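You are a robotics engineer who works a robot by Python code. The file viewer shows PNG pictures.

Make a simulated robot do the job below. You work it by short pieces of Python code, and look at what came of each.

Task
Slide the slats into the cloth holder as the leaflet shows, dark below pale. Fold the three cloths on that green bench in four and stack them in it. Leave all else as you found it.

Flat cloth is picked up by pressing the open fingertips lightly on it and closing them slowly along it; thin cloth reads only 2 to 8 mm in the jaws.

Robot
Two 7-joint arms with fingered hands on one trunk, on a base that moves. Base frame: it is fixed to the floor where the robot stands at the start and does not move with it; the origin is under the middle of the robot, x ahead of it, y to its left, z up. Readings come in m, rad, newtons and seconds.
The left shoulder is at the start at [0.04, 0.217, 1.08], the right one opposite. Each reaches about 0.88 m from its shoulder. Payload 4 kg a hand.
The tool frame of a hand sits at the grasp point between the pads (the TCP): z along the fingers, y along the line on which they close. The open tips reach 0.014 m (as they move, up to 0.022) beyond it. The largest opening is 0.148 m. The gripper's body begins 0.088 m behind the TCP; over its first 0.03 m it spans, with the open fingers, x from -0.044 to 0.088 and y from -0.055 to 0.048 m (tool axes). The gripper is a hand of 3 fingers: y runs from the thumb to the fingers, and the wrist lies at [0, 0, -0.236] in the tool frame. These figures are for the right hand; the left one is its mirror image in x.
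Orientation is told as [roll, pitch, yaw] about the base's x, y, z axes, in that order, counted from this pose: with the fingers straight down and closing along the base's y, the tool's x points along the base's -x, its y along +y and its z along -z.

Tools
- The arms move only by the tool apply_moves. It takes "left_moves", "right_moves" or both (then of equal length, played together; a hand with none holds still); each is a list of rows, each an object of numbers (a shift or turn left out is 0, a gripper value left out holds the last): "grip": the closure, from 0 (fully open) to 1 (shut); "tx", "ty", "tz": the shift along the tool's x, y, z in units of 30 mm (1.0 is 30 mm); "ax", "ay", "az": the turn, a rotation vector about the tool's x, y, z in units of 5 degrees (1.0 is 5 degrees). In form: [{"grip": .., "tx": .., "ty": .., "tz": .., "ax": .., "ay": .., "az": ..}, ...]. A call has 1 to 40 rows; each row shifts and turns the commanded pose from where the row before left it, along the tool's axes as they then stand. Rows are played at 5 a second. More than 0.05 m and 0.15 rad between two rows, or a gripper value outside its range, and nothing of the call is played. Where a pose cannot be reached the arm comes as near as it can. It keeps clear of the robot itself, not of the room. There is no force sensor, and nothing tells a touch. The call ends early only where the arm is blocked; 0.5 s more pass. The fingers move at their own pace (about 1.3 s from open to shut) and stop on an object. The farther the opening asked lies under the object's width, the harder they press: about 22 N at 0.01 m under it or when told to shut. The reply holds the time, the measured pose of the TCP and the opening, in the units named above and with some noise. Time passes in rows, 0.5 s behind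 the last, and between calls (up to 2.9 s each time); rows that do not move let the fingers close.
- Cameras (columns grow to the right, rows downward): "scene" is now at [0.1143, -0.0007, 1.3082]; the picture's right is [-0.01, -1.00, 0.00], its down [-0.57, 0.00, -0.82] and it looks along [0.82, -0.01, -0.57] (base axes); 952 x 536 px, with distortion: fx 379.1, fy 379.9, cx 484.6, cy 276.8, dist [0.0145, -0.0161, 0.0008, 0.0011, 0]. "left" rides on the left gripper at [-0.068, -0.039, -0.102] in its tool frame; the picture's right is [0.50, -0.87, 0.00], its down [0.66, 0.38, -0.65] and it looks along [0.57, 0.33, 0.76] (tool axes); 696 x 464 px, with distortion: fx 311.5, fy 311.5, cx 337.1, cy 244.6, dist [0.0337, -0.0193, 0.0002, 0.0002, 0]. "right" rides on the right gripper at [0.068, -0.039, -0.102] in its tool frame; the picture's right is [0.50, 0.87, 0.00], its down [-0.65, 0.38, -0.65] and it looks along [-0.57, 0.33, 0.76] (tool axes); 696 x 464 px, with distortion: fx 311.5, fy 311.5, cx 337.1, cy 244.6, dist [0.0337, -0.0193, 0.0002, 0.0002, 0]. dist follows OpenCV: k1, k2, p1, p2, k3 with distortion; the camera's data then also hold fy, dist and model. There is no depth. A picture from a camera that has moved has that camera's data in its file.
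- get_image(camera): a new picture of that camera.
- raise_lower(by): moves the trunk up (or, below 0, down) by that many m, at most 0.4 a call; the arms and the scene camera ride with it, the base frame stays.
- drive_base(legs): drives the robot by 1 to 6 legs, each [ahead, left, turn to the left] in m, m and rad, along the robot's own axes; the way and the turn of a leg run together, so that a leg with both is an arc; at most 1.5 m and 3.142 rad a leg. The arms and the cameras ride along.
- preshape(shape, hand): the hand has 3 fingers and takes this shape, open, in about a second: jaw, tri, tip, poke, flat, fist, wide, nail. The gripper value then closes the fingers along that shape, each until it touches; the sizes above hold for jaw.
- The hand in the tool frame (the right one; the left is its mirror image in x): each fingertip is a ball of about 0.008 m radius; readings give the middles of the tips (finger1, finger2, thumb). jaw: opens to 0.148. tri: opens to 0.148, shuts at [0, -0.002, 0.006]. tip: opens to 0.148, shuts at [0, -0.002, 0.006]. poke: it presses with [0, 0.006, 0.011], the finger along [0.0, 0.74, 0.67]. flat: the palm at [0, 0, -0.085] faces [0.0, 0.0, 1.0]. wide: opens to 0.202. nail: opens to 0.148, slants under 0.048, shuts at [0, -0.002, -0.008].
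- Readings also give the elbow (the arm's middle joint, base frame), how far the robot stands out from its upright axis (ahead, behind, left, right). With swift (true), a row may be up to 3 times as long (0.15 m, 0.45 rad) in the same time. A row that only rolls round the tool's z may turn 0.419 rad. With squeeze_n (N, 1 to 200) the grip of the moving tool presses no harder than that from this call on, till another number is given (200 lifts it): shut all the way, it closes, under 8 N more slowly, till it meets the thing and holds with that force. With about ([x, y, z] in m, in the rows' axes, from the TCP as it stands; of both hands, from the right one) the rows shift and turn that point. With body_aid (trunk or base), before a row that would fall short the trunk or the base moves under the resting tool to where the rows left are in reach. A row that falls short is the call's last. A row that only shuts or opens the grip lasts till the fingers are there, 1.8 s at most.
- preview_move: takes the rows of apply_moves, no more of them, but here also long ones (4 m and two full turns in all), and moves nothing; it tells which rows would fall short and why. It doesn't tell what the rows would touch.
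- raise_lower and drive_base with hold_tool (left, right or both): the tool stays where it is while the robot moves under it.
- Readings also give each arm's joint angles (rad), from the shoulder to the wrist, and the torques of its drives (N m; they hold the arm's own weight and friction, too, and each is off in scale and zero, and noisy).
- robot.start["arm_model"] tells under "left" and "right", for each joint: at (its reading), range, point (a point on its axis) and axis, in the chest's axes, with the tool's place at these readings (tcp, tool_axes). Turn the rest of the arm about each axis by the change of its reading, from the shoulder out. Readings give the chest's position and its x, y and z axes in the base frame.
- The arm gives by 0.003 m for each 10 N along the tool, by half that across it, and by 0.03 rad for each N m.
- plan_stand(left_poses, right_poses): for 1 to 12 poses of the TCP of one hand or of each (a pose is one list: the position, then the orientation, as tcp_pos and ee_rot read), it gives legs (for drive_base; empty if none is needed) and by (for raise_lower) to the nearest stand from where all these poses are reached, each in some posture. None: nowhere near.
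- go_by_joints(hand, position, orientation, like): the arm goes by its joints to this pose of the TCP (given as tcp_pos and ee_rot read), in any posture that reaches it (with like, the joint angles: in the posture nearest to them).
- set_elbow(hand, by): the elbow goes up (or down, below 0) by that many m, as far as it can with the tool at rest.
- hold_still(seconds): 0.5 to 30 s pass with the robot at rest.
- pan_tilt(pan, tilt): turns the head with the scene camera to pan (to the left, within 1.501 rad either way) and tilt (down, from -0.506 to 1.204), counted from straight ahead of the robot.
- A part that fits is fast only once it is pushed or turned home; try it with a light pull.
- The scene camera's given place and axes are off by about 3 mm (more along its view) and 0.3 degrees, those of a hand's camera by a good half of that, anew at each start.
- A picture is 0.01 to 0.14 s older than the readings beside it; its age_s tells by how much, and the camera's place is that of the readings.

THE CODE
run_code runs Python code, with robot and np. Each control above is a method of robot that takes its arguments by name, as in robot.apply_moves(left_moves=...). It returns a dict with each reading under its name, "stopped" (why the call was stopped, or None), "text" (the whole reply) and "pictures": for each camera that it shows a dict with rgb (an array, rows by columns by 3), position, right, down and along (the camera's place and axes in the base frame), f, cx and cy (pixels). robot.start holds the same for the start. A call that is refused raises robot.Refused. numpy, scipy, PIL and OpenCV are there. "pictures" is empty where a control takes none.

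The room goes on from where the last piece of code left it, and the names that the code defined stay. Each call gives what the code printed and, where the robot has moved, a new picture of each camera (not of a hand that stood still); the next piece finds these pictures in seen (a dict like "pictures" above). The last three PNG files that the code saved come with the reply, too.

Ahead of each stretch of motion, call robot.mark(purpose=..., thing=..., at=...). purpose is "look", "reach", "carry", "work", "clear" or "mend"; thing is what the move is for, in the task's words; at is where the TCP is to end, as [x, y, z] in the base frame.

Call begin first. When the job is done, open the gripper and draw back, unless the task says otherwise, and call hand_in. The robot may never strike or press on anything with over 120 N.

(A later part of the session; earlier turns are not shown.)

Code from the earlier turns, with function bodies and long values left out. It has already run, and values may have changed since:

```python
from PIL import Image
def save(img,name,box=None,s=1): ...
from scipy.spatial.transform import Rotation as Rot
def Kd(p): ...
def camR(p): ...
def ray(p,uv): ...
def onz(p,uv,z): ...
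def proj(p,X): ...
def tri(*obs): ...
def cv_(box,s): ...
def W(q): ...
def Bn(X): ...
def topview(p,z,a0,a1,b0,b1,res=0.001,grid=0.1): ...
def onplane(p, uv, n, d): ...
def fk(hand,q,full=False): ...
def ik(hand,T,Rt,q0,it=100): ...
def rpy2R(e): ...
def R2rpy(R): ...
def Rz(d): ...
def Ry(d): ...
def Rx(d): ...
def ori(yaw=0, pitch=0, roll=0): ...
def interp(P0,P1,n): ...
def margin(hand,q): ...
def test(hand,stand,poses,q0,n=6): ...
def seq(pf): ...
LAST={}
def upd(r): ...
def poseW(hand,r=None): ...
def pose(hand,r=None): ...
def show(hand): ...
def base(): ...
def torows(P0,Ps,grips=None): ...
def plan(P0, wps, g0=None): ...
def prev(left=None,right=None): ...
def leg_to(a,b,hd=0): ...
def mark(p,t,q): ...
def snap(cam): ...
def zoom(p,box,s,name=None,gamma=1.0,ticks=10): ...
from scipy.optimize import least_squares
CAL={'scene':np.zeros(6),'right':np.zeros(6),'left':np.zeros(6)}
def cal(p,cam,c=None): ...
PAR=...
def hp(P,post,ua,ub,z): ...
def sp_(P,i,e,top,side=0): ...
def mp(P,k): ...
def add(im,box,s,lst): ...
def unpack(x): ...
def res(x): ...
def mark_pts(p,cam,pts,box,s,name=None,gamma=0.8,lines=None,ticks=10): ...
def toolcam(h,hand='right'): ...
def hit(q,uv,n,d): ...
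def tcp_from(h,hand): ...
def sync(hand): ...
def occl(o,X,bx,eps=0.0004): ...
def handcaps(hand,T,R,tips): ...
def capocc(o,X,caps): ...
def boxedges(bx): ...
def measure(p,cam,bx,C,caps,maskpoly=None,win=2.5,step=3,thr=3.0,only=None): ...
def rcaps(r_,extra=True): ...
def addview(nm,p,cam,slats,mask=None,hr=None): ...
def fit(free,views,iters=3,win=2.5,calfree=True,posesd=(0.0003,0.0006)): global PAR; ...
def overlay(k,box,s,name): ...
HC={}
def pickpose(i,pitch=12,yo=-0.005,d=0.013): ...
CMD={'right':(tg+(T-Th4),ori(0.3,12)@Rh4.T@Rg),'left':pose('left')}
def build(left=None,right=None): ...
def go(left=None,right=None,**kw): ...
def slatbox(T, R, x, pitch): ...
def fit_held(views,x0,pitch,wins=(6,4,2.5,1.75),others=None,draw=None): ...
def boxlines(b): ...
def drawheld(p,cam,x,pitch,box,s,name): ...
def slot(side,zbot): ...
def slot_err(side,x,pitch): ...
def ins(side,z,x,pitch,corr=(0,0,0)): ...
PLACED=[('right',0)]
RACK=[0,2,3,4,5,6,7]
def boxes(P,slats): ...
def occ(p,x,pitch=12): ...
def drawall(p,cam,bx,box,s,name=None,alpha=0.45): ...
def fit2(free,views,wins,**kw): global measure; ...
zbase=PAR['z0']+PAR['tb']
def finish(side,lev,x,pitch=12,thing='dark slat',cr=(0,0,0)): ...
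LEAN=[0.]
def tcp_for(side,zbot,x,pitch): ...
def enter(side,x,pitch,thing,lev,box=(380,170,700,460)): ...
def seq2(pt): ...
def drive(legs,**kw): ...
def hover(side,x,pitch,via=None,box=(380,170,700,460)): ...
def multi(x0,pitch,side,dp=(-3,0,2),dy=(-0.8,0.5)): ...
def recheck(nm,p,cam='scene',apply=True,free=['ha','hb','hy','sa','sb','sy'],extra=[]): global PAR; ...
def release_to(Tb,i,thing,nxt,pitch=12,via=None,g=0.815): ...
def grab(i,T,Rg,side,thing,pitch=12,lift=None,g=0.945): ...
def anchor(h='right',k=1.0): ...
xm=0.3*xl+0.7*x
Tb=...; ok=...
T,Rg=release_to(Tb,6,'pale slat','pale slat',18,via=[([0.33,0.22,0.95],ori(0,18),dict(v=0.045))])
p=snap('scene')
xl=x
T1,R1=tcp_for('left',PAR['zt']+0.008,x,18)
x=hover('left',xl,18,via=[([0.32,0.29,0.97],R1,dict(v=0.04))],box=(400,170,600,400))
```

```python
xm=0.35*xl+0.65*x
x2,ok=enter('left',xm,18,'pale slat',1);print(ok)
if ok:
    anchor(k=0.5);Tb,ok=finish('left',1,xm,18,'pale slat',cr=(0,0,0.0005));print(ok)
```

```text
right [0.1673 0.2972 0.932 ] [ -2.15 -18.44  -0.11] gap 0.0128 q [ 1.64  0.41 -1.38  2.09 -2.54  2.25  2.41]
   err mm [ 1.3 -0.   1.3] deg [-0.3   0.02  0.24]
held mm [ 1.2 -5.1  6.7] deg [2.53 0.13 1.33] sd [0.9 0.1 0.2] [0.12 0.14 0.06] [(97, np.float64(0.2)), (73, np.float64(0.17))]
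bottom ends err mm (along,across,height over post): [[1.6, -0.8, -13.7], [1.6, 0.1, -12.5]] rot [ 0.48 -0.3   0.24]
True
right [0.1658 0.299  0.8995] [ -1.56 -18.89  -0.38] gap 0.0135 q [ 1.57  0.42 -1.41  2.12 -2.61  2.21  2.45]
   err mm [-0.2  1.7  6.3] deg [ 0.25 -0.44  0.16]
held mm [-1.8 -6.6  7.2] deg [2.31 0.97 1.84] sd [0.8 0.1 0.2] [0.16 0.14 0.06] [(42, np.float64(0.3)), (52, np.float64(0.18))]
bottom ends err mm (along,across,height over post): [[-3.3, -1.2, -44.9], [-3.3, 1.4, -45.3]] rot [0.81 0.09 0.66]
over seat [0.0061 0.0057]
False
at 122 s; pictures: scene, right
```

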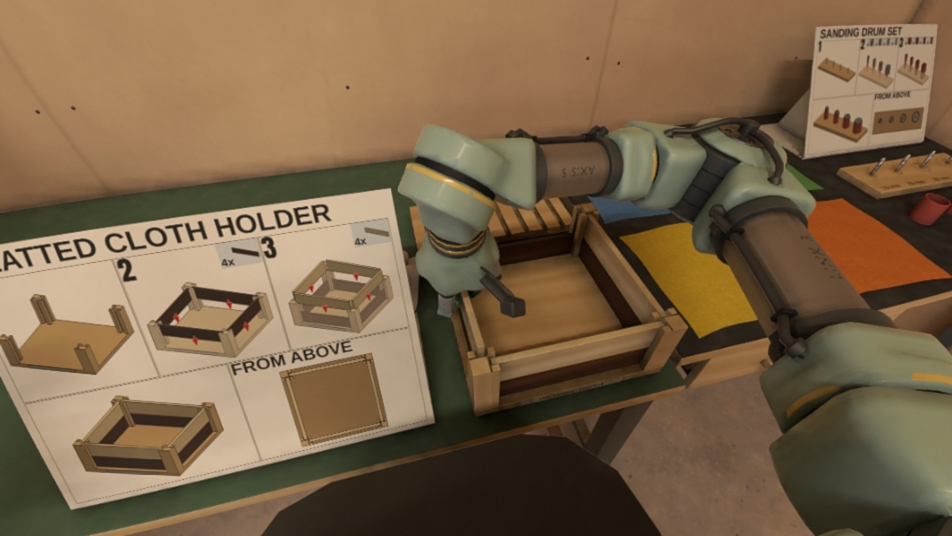

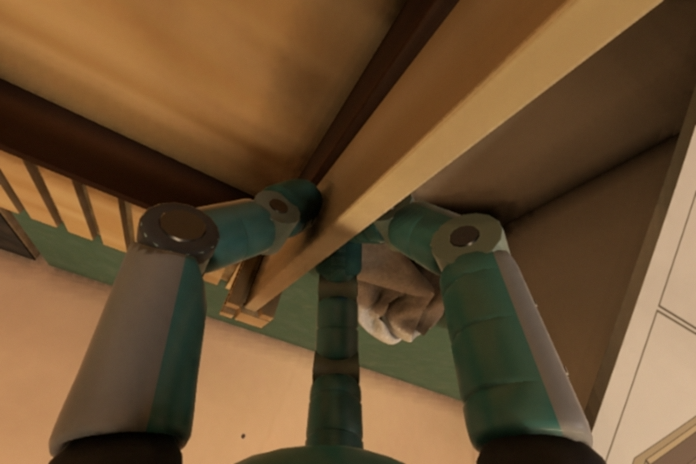

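```python
p=snap('scene');print(LAST['right_fingertips'],LAST['right_joint torques'])
x5=multi(xm,18,'left',dp=(-4,0,3,6),dy=(-2,0))
h=HC['right']
drawheld(h,'right',x5,18,(200,0,696,345),2.5,'a.png');
T_,R_=pose('right');bx=[slatbox(T_,R_,x5,18)]+[b for b in boxes(PAR,PLACED+RACK) if b[3]!='leaf']
a=drawall(p,'scene',bx,(430,270,530,420),6,None,0.5);Image.fromarray(np.hstack([a,zoom(p,(430,270,530,420),6,None,0.6)])).save('b.png')
```

```text
[[0.005, 0.0051, 0.0017], [-0.0058, 0.005, 0.0029], [0.0003, -0.0136, 0.0051]] [14.63, -1.35, 3.19, 0.33, 1.24, 0.3, 0.12]
held mm [ 1.7 -5.6 14.8] deg [2.44 5.38 1.19] sd [0.9 0.1 0.5] [0.34 0.19 0.06] [(29, np.float64(0.12)), (55, np.float64(0.07))]
bottom ends err mm (along,across,height over post): [[-2.9, 1.4, -28.5], [-3.6, 1.4, -46.3]] rot [ 1.    4.49 -0.05]
at 122 s; pictures: a.png, b.png
```

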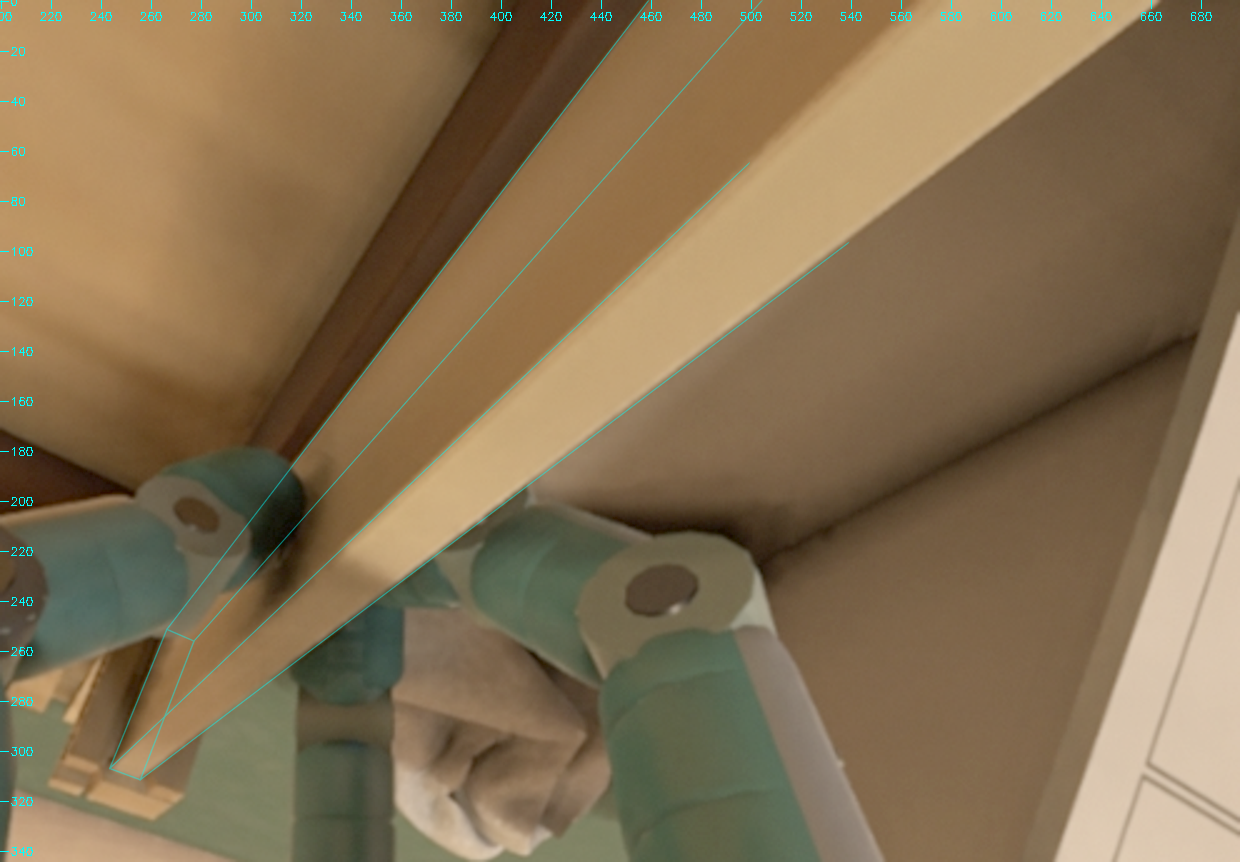

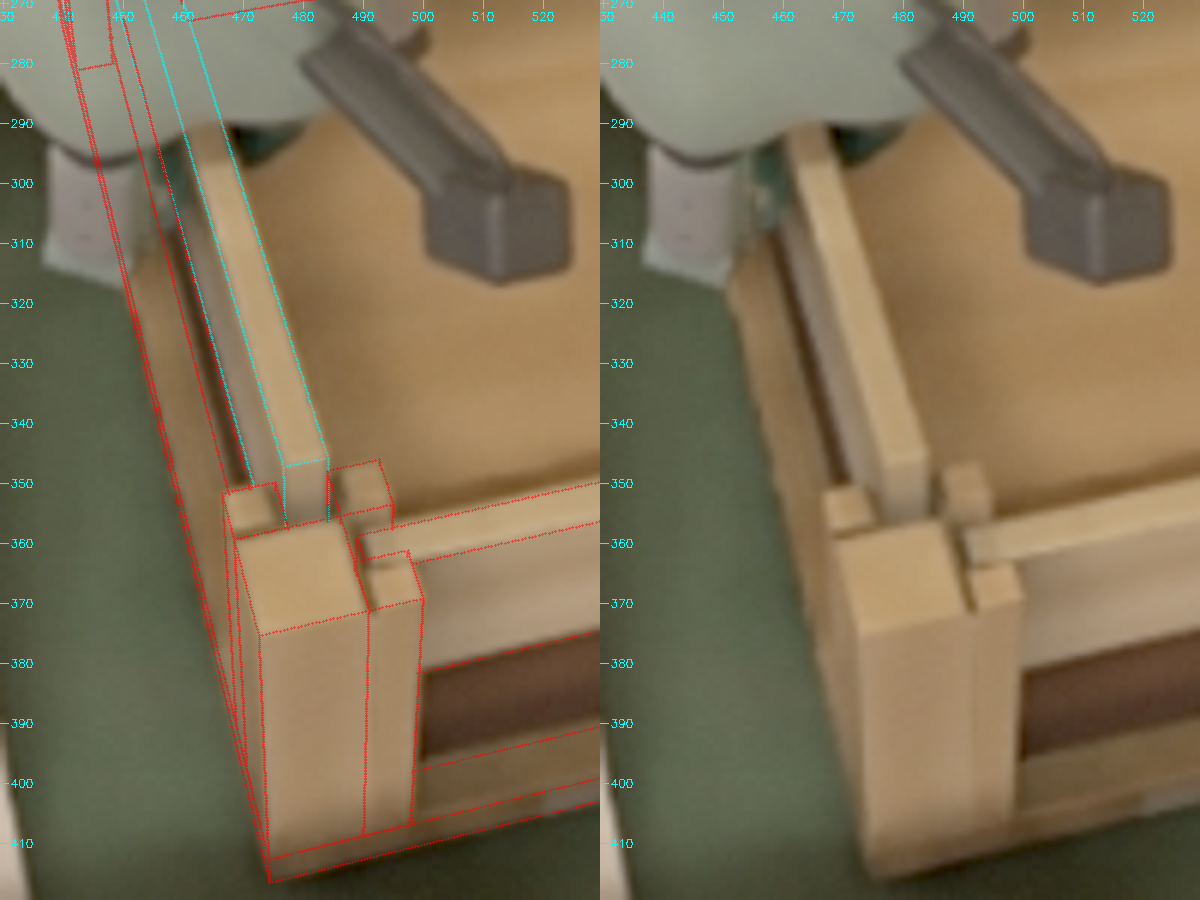

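```python
T_,R_=pose('right');Tc,Rc=CMD['right']
top,Rs=slot('left',zbase+PAR['H']);Rp=ori(0.3,6)
pt=top+Rs@np.array([-0.07,0,0])
Tp=pt+[0,0,0.0078]-Rp@np.array([0,-0.002,0.006]);print(Tp)
mark("mend","pale slat",Tp)
go(right=[(Tc+[0,0,0.006],None,dict(n=1)),(None,None,dict(n=1,g=0.8))])
anchor(k=0.7)
w=[([Tc[0]-0.01,0.296,0.945],ori(0.3,14),dict(n=2)),(Tp+[0,0,0.034],Rp,dict(n=3,g=1.0))]
r=prev(right=w+[(Tp,None,dict(n=4))])
go(right=w)
p=snap('scene');h=HC['right']
```

```text
[0.0964 0.2947 0.9147]
right [0.1658 0.2966 0.8991] [ -1.61 -18.39  -0.34] gap 0.031 q [ 1.57  0.42 -1.41  2.12 -2.6   2.21  2.45]
   err mm [-0.2 -0.6 -0.1] deg [0.21 0.07 0.19]
9 rows: every row is in reach
right fingertips at the last pose, as now bent (base frame): [[0.661, 0.017, 0.906], [0.694, -0.004, 0.911], [0.659, -0.022, 0.909]]
right [0.0975 0.2959 0.9493] [-0.31 -6.13  0.1 ] gap 0.0016 q [ 1.62  0.42 -1.25  2.15 -2.33  2.35  2.44]
   err mm [1.1 1.2 0.6] deg [-0.31 -0.14 -0.24]
at 126 s; pictures: scene, right
```

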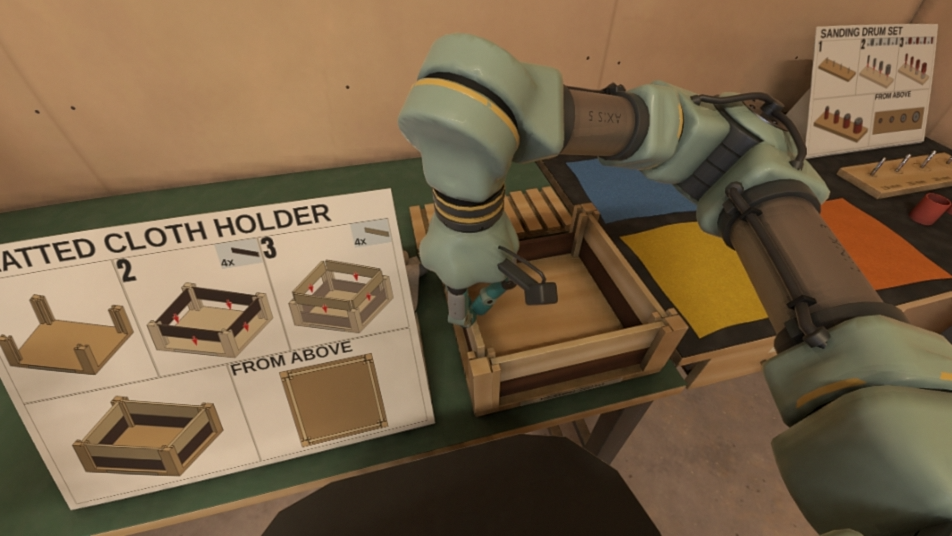

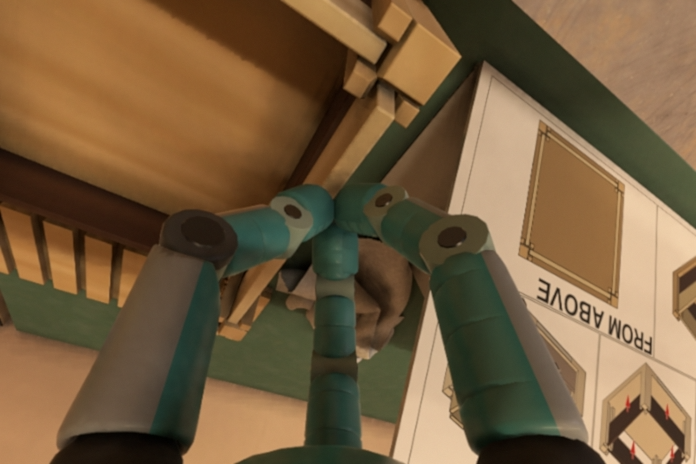

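```python
bx=[b for b in boxes(PAR,PLACED+RACK+[('left',1)]) if b[3]!='leaf']
drawall(h,'right',bx,(200,0,480,345),3.5,'a.png',0.5)
a=drawall(p,'scene',bx,(440,300,530,420),7,None,0.5);Image.fromarray(np.hstack([a,zoom(p,(440,300,530,420),7,None,0.6)])).save('b.png')
```

```text
at 126 s; pictures: a.png, b.png
```

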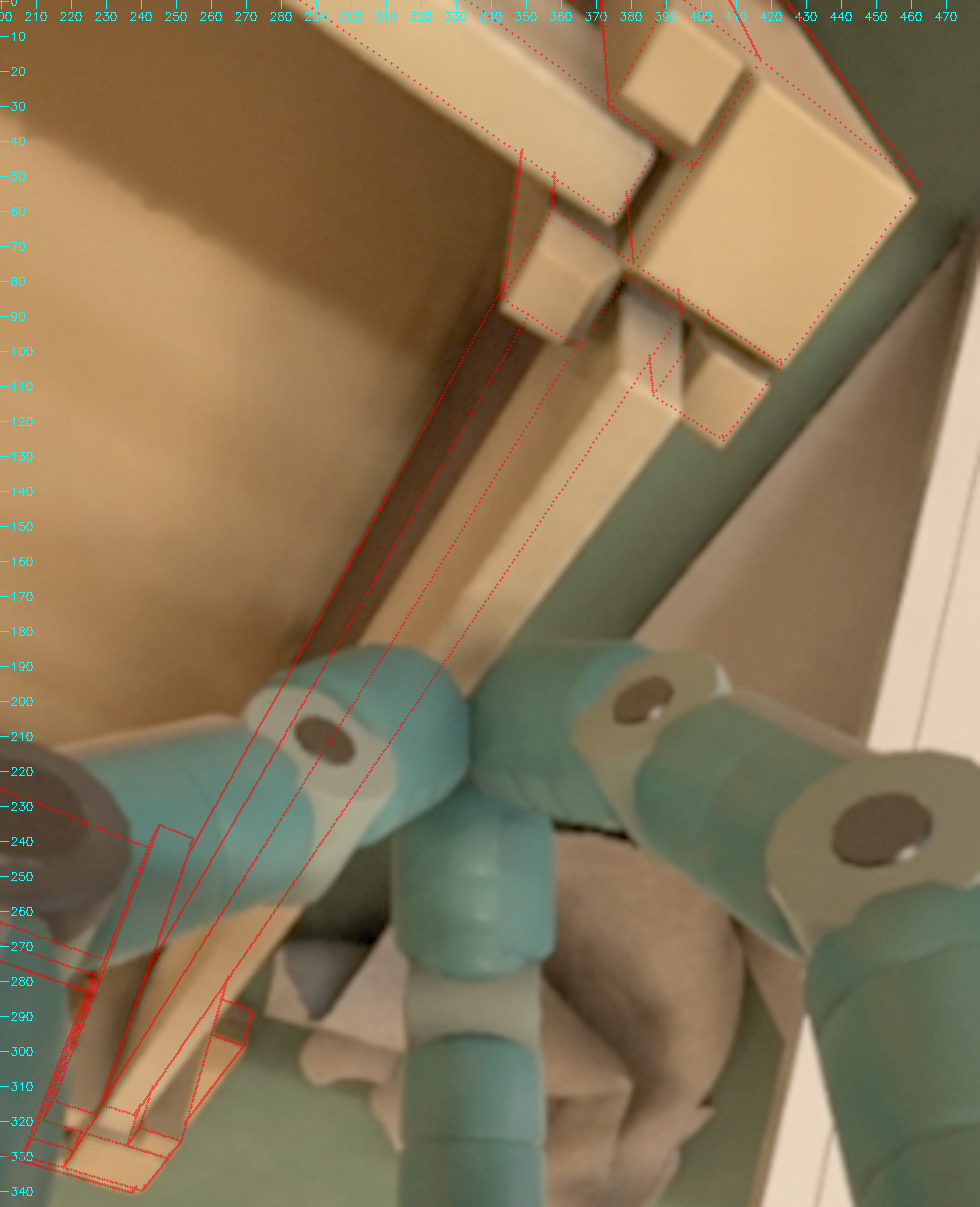

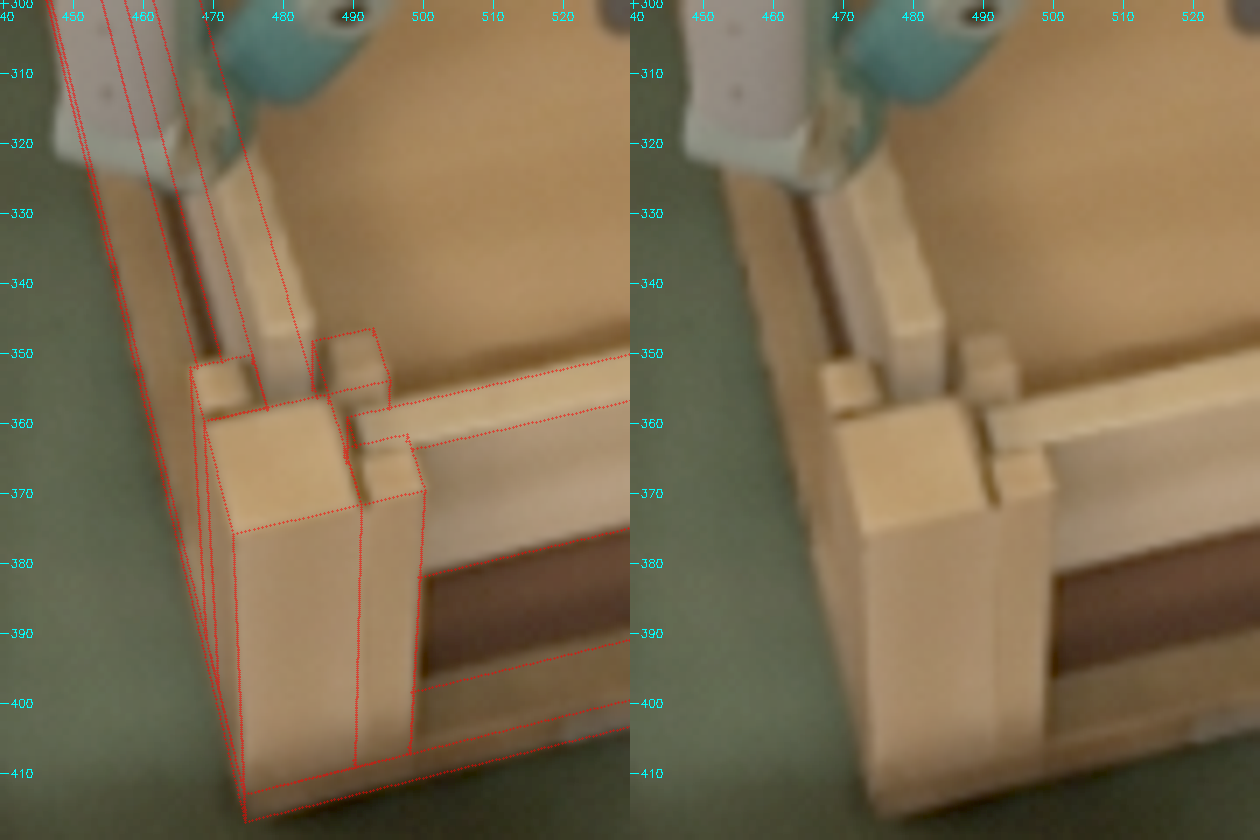

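```python
anchor(k=0.7)
go(right=[(Tp+[0,0,0.022],Rp,dict(n=1)),(Tp+[0,0,0.011],Rp,dict(n=3))])
if pose('right')[0][2]-(Tp[2]+0.011)<0.004:
    go(right=[(Tp+[0,0,-0.0005],Rp,dict(n=2))])
p=snap('scene');h=HC['right']
drawall(h,'right',bx,(200,0,560,345),3,'a.png',0.5)
a=drawall(p,'scene',bx,(440,300,530,420),7,None,0.5);Image.fromarray(np.hstack([a,zoom(p,(440,300,530,420),7,None,0.6)])).save('b.png')
```

```text
right [0.093  0.2957 0.9343] [ 0.29 -6.36 -0.06] gap 0.0001 q [ 1.58  0.42 -1.26  2.18 -2.35  2.33  2.46]
   err mm [-3.3  0.9  8.6] deg [ 0.29 -0.36 -0.33]
at 127 s; pictures: scene, right, a.png, b.png
```

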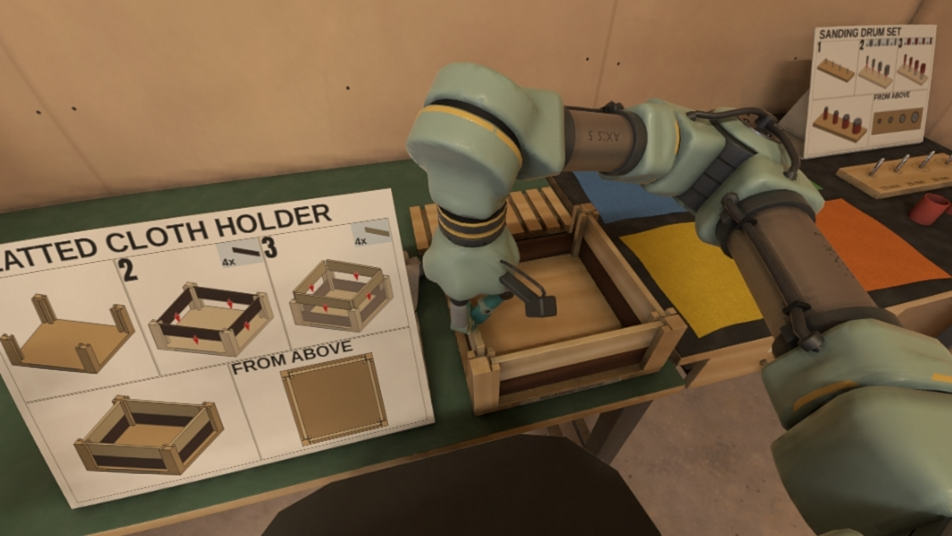

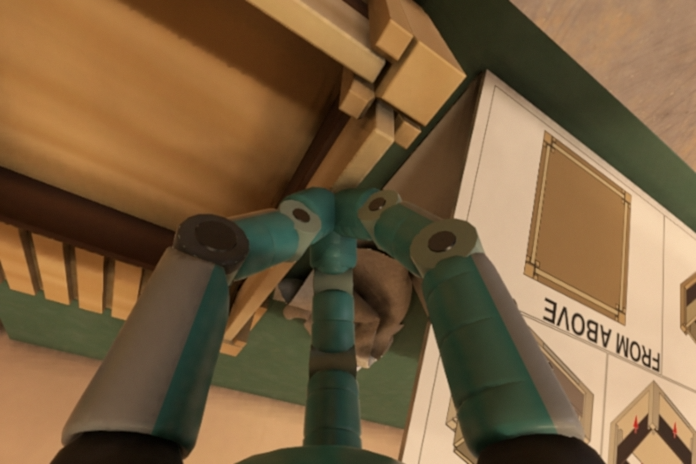

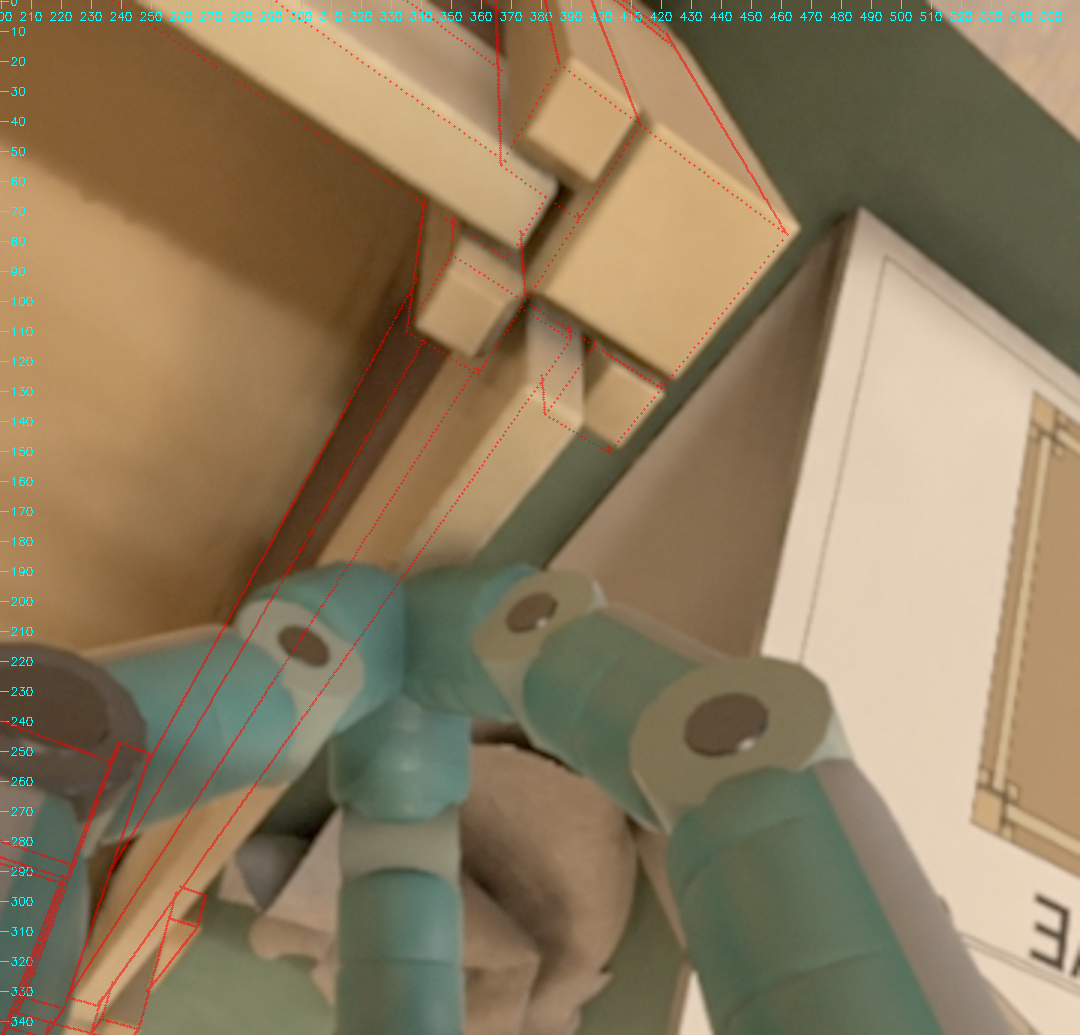

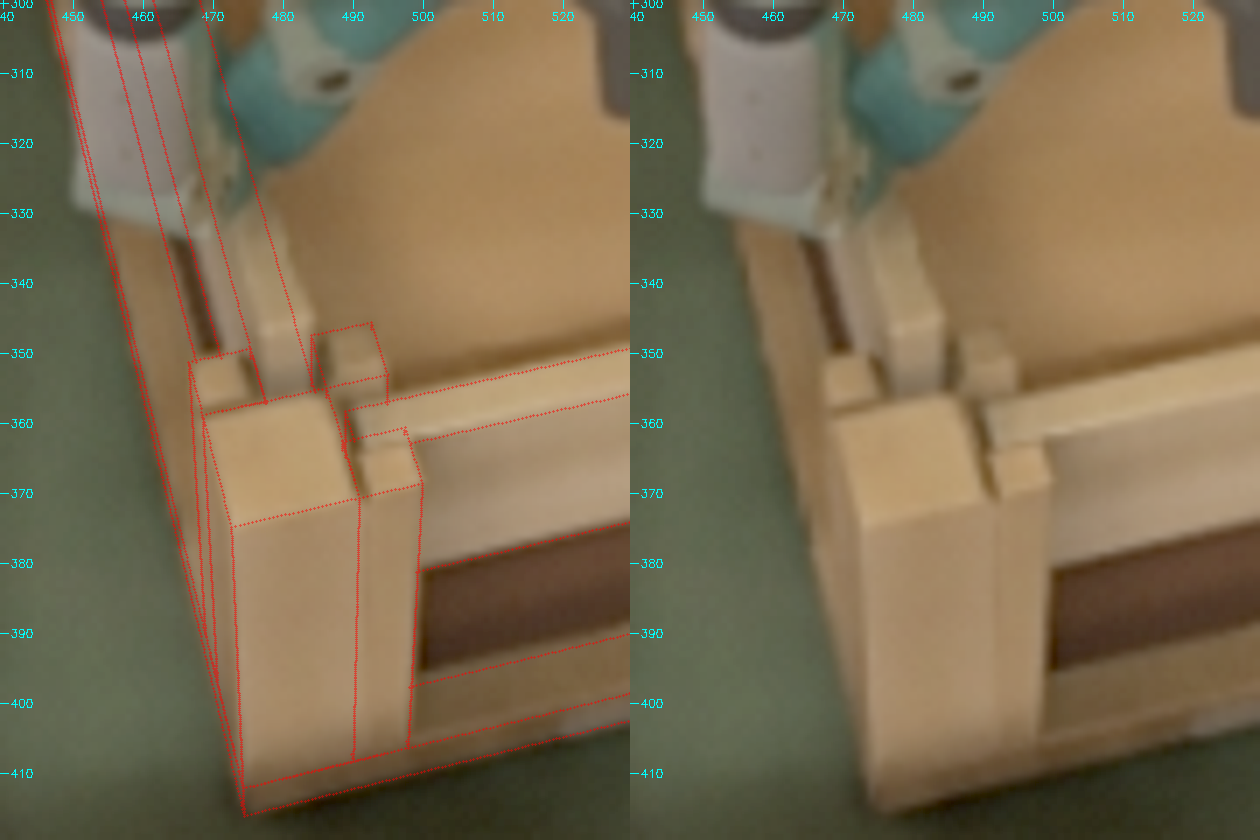

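```python
print(LAST['right_joint torques'],LAST['right_fingertips'])
go(right=[(Tp+[0,0,0.005],Rp,dict(n=2))])
print(LAST['right_joint torques'],LAST['right_fingertips'])
p=snap('scene');h=HC['right']
drawall(h,'right',bx,(200,0,560,345),2.5,'a.png',0.5);
```

```text
[11.8, -1.15, 0.91, -0.33, -0.51, -0.26, 0.04] [[0.0042, 0.003, 0.005], [-0.0071, 0.0029, 0.0064], [-0.0001, -0.006, 0.0054]]
right [0.0941 0.2965 0.9327] [ 0.4  -6.38 -0.04] gap 0.0001 q [ 1.58  0.43 -1.26  2.18 -2.35  2.33  2.46]
   err mm [-2.3  1.7 13. ] deg [ 0.39 -0.38 -0.29]
[7.85, 1.51, -2.12, -1.68, -1.08, -0.3, -0.1] [[0.0038, 0.0022, 0.0049], [-0.0061, 0.0017, 0.0057], [0.0003, -0.0068, 0.0071]]
at 128 s; pictures: scene, a.png
```

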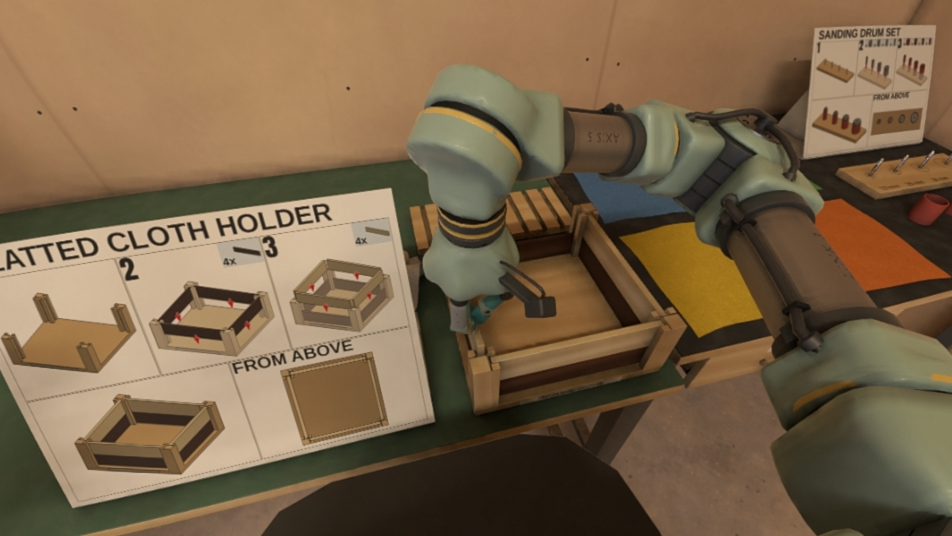

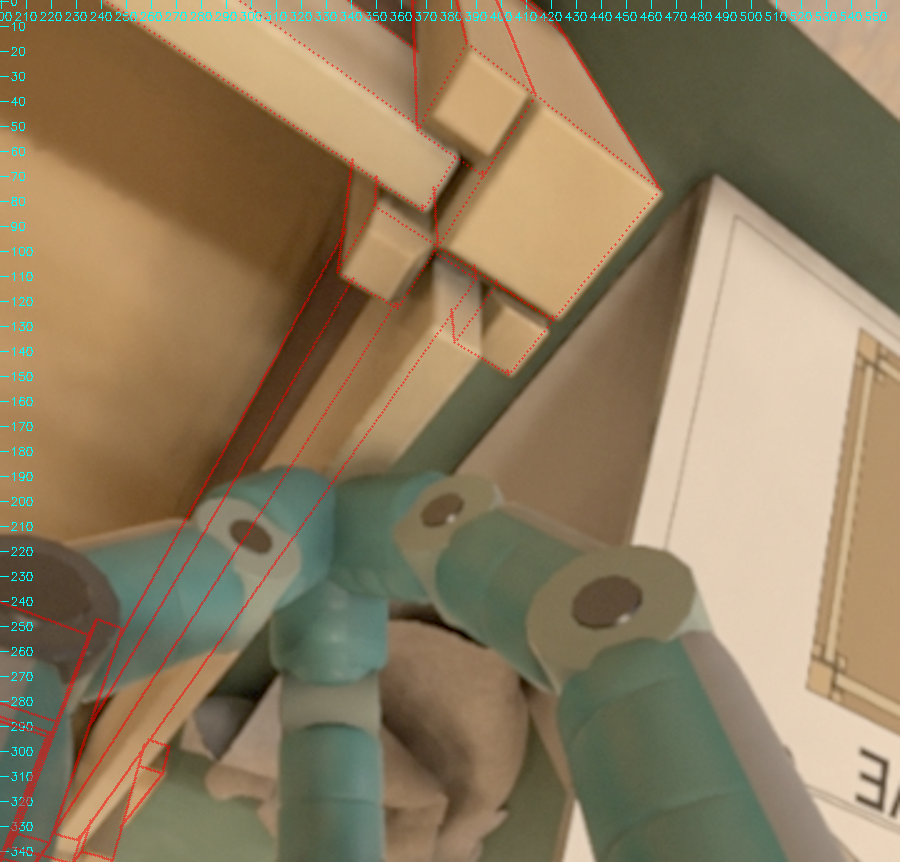

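```python
def fit_static(views,c0,R0_,others,wins=(6,4,2.5,1.75),Lfree=False):
    x=np.zeros(6)
    mk=lambda x:(c0+x[:3],R0_@Rot.from_rotvec(x[3:]).as_matrix(),np.array([PAR['L'],PAR['t'],PAR['H']])/2,'held')
    for win in wins:
        D=[]
        for p,cam in views:
            caps=[(a,b,r*0.95) for a,b,r in rcaps(p['read'])]
            m=measure(p,cam,[mk(x)]+others,CAL[cam],caps,None,win if cam!='scene' else 2.0,step=2,thr=1.8,only=['held'])
            if len(m): D.append((cal(p,cam),[np.array([k[j] for k in m]) for j in range(5)]))
        def rs(x,det=False):
            c,Rs,hh,_=mk(x);o=[((proj(q,W(c+(loc*hh)@Rs.T))-u)*nr).sum(1) for q,(bi,loc,u,nr,g) in D]
            if det:return o
            r_=np.concatenate(o)/(0.25*win);return np.r_[np.sign(r_)*np.sqrt(np.log1p(r_*r_))*0.7,x/np.r_[0.003,0.003,0.003,0.05,0.05,0.02]]
        x=least_squares(rs,x,x_scale=[1e-3]*3+[1e-2]*3).x
    print([(len(o),np.median(abs(o)).round(2)) for o in rs(x,True)]);return mk(x)
oth=[b for b in boxes(PAR,PLACED+RACK) if b[3]!='leaf']
top,Rs=slot('left',PAR['zt']-0.0374);b=fit_static([(h,'right'),(p,'scene')],top-[0,0,PAR['H']/2],Rs@Ry(4.5),oth)
c,R_,hh,_=b;t0,Rg_=slot('left',PAR['zt']);b0=t0-[0,0,PAR['H']]
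for e in(-1,1):
    for zz in(-1,1): print(e,zz,(Rg_.T@(c+R_@(hh*[e,0,zz])-b0)*1e3).round(1))
print(np.degrees(Rot.from_matrix(Rg_.T@R_).as_rotvec()))
a=drawall(h,'right',oth+[b],(320,60,440,180),6,None,0.5);Image.fromarray(np.hstack([a,zoom(h,(320,60,440,180),6,None,0.6)])).save('a.png')
a=drawall(h,'right',oth+[b],(205,270,295,360),8,None,0.5);Image.fromarray(np.hstack([a,zoom(h,(205,270,295,360),8,None,0.6)])).save('b.png')
```

```text
[(114, np.float64(0.22)), (19, np.float64(0.2))]
-1 -1 [-114.8    1.2  -28.9]
-1 1 [-111.4    0.5   15.1]
1 -1 [111.2   1.4 -46.7]
1 1 [114.7   0.7  -2.8]
[0.9539 4.5133 0.0035]
at 128 s; pictures: a.png, b.png
```

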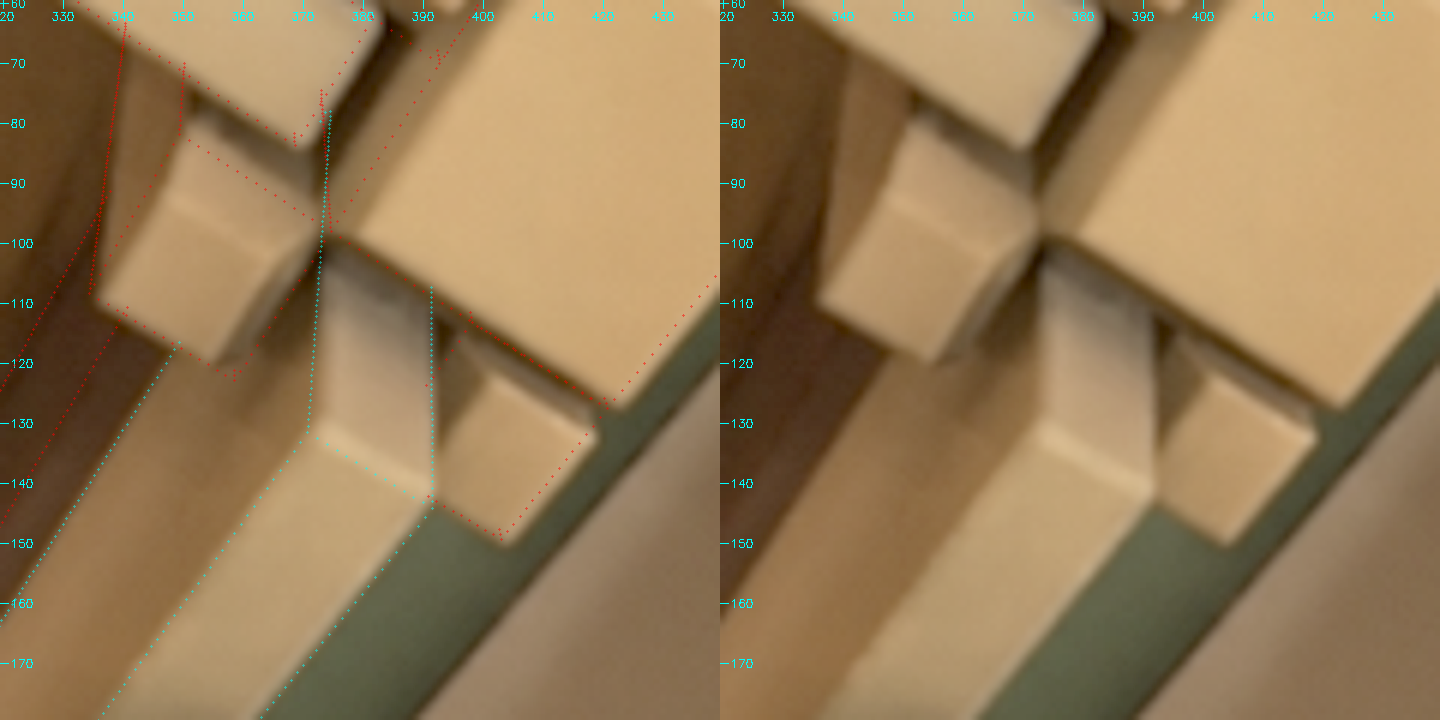

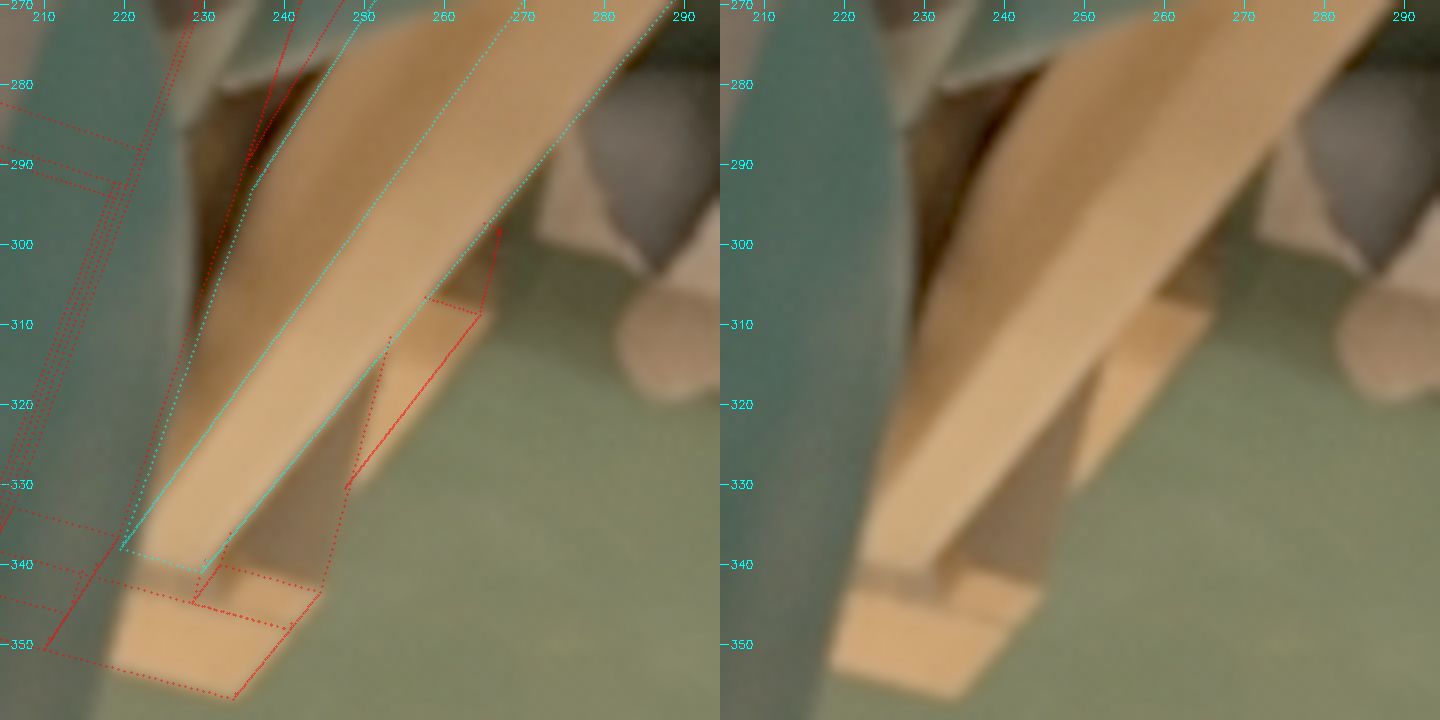

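```python
for dz in (0.0,-0.005):
    go(right=[(Tp+[0.003,0,dz],Rp,dict(n=2))]);print(LAST['right_joint torques'])
    if pose('right')[0][2]<0.925: break
p=snap('scene');h=HC['right']
drawall(h,'right',bx,(200,0,560,345),2.5,'a.png',0.5);
```

```text
right [0.0942 0.2969 0.9325] [ 0.4  -6.44 -0.08] gap 0.0001 q [ 1.58  0.43 -1.26  2.17 -2.35  2.32  2.46]
   err mm [-5.1  2.2 17.8] deg [ 0.4  -0.44 -0.34]
[4.73, 1.51, -3.91, -1.69, -2.03, -0.56, -0.05]
right [0.0941 0.2968 0.9337] [ 0.48 -6.65 -0.18] gap 0.0001 q [ 1.58  0.42 -1.26  2.17 -2.36  2.32  2.46]
   err mm [-5.2  2.1 24. ] deg [ 0.48 -0.65 -0.42]
[-1.68, 0.43, -6.78, -0.72, -1.86, -0.74, 0.1]
at 129 s; pictures: scene, a.png
```

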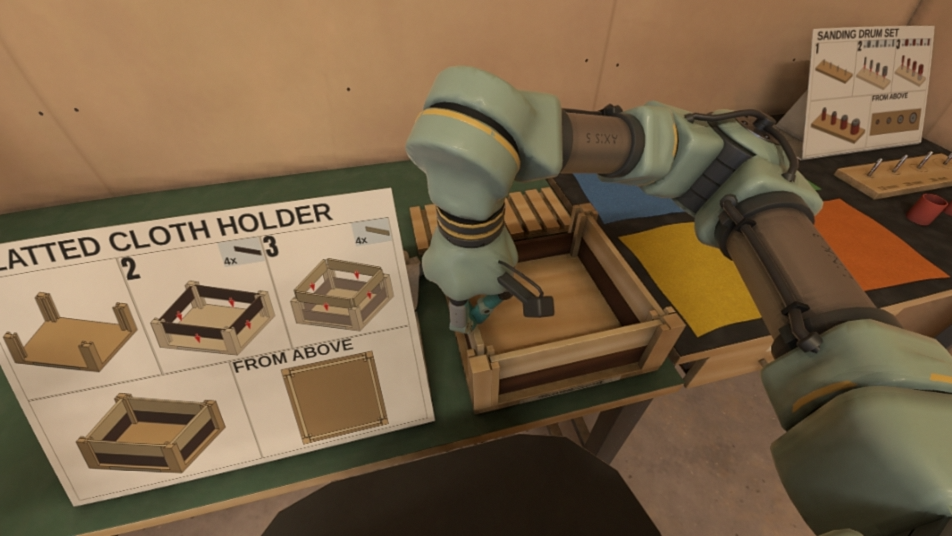

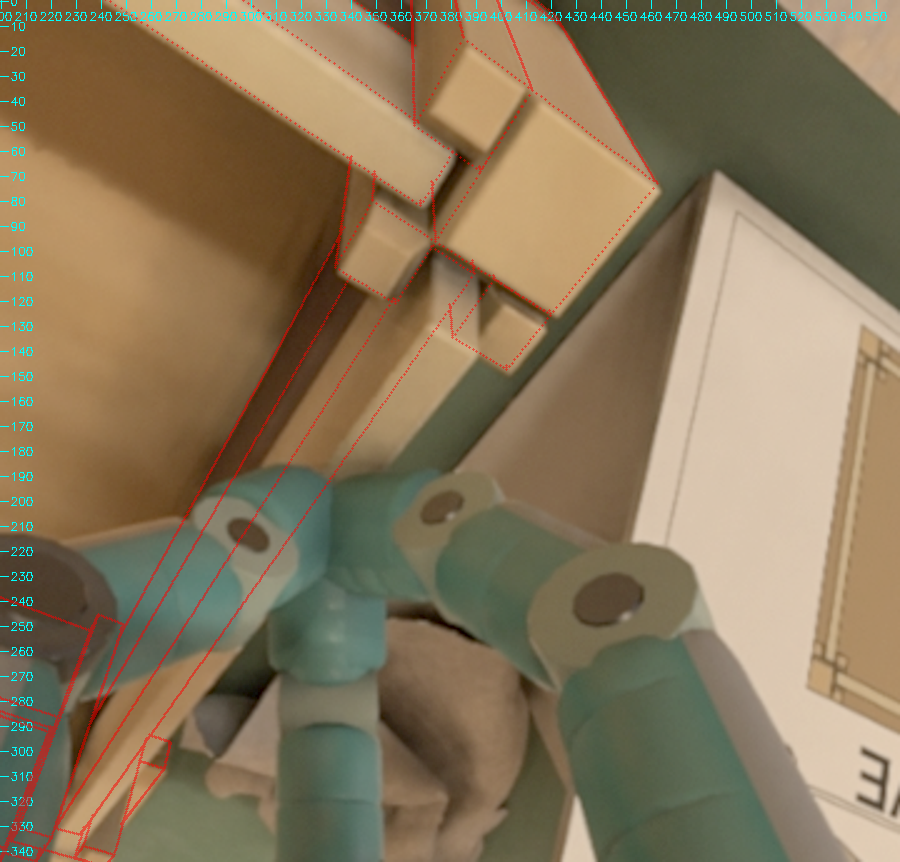

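```python
Rq=ori(0.3,10)
pt=c+R_@np.array([0.066,0,PAR['H']/2]);Tq=pt+[0,0,-0.014]-Rq@np.array([0,-0.005,0.006]);print(pt,Tq)
mark("mend","pale slat",Tq)
go(right=[(Tp+[0,0,0.018],Rp,dict(n=3)),(Tp+[0.01,0,0.036],Rp,dict(n=1)),(Tq+[0,0,0.035],Rq,dict(v=0.04,g=0.78,ramp=False))])
anchor(k=0.7)
go(right=[(Tq,Rq,dict(n=3)),(None,None,dict(n=1,g=1.0))],squeeze_n=200)
print(LAST['right_joint torques'],LAST['right_fingertips'])
anchor(k=0.7)
go(right=[(CMD['right'][0]+[0,0,0.008],None,dict(n=3))])
print(LAST['right_joint torques'],LAST['right_fingertips'])
p=snap('scene');h=HC['right']
drawall(h,'right',oth+[b],(200,0,660,345),2.5,'a.png',0.5)
a=drawall(p,'scene',oth+[b],(430,270,530,420),6,None,0.5);Image.fromarray(np.hstack([a,zoom(p,(430,270,530,420),6,None,0.6)])).save('b.png')
```

```text
[0.2344 0.2941 0.9089] [0.2334 0.2991 0.9008]
right [0.2333 0.2992 0.9351] [ 0.19 -9.36  0.23] gap 0.0332 q [ 1.63  0.38 -1.36  1.7  -2.41  2.18  2.11]
   err mm [-0.   0.1 -0.7] deg [ 0.18  0.64 -0.04]
right [0.2332 0.2994 0.9   ] [  0.11 -10.33   0.21] gap 0.008 q [ 1.56  0.39 -1.38  1.74 -2.46  2.12  2.16]
   err mm [-0.1  0.3 -0.7] deg [ 0.11 -0.33 -0.07]
[25.4, -1.45, 7.19, 0.62, -0.23, -0.08, -0.01] [[0.005, 0.0041, 0.0041], [-0.0055, 0.0036, 0.0034], [-0.0002, -0.0147, 0.0059]]
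right [0.2334 0.2982 0.9023] [  0.27 -10.04   0.24] gap 0.0079 q [ 1.56  0.39 -1.37  1.74 -2.45  2.13  2.15]
   err mm [ 0.2 -1.1 -5.9] deg [0.18 0.19 0.04]
[36.44, 0.99, 12.02, 0.13, -1.77, -0.67, -0.03] [[0.005, 0.0041, 0.0041], [-0.0055, 0.0036, 0.0034], [-0.0002, -0.0147, 0.0059]]
at 136 s; pictures: scene, right, left, a.png, b.png
```

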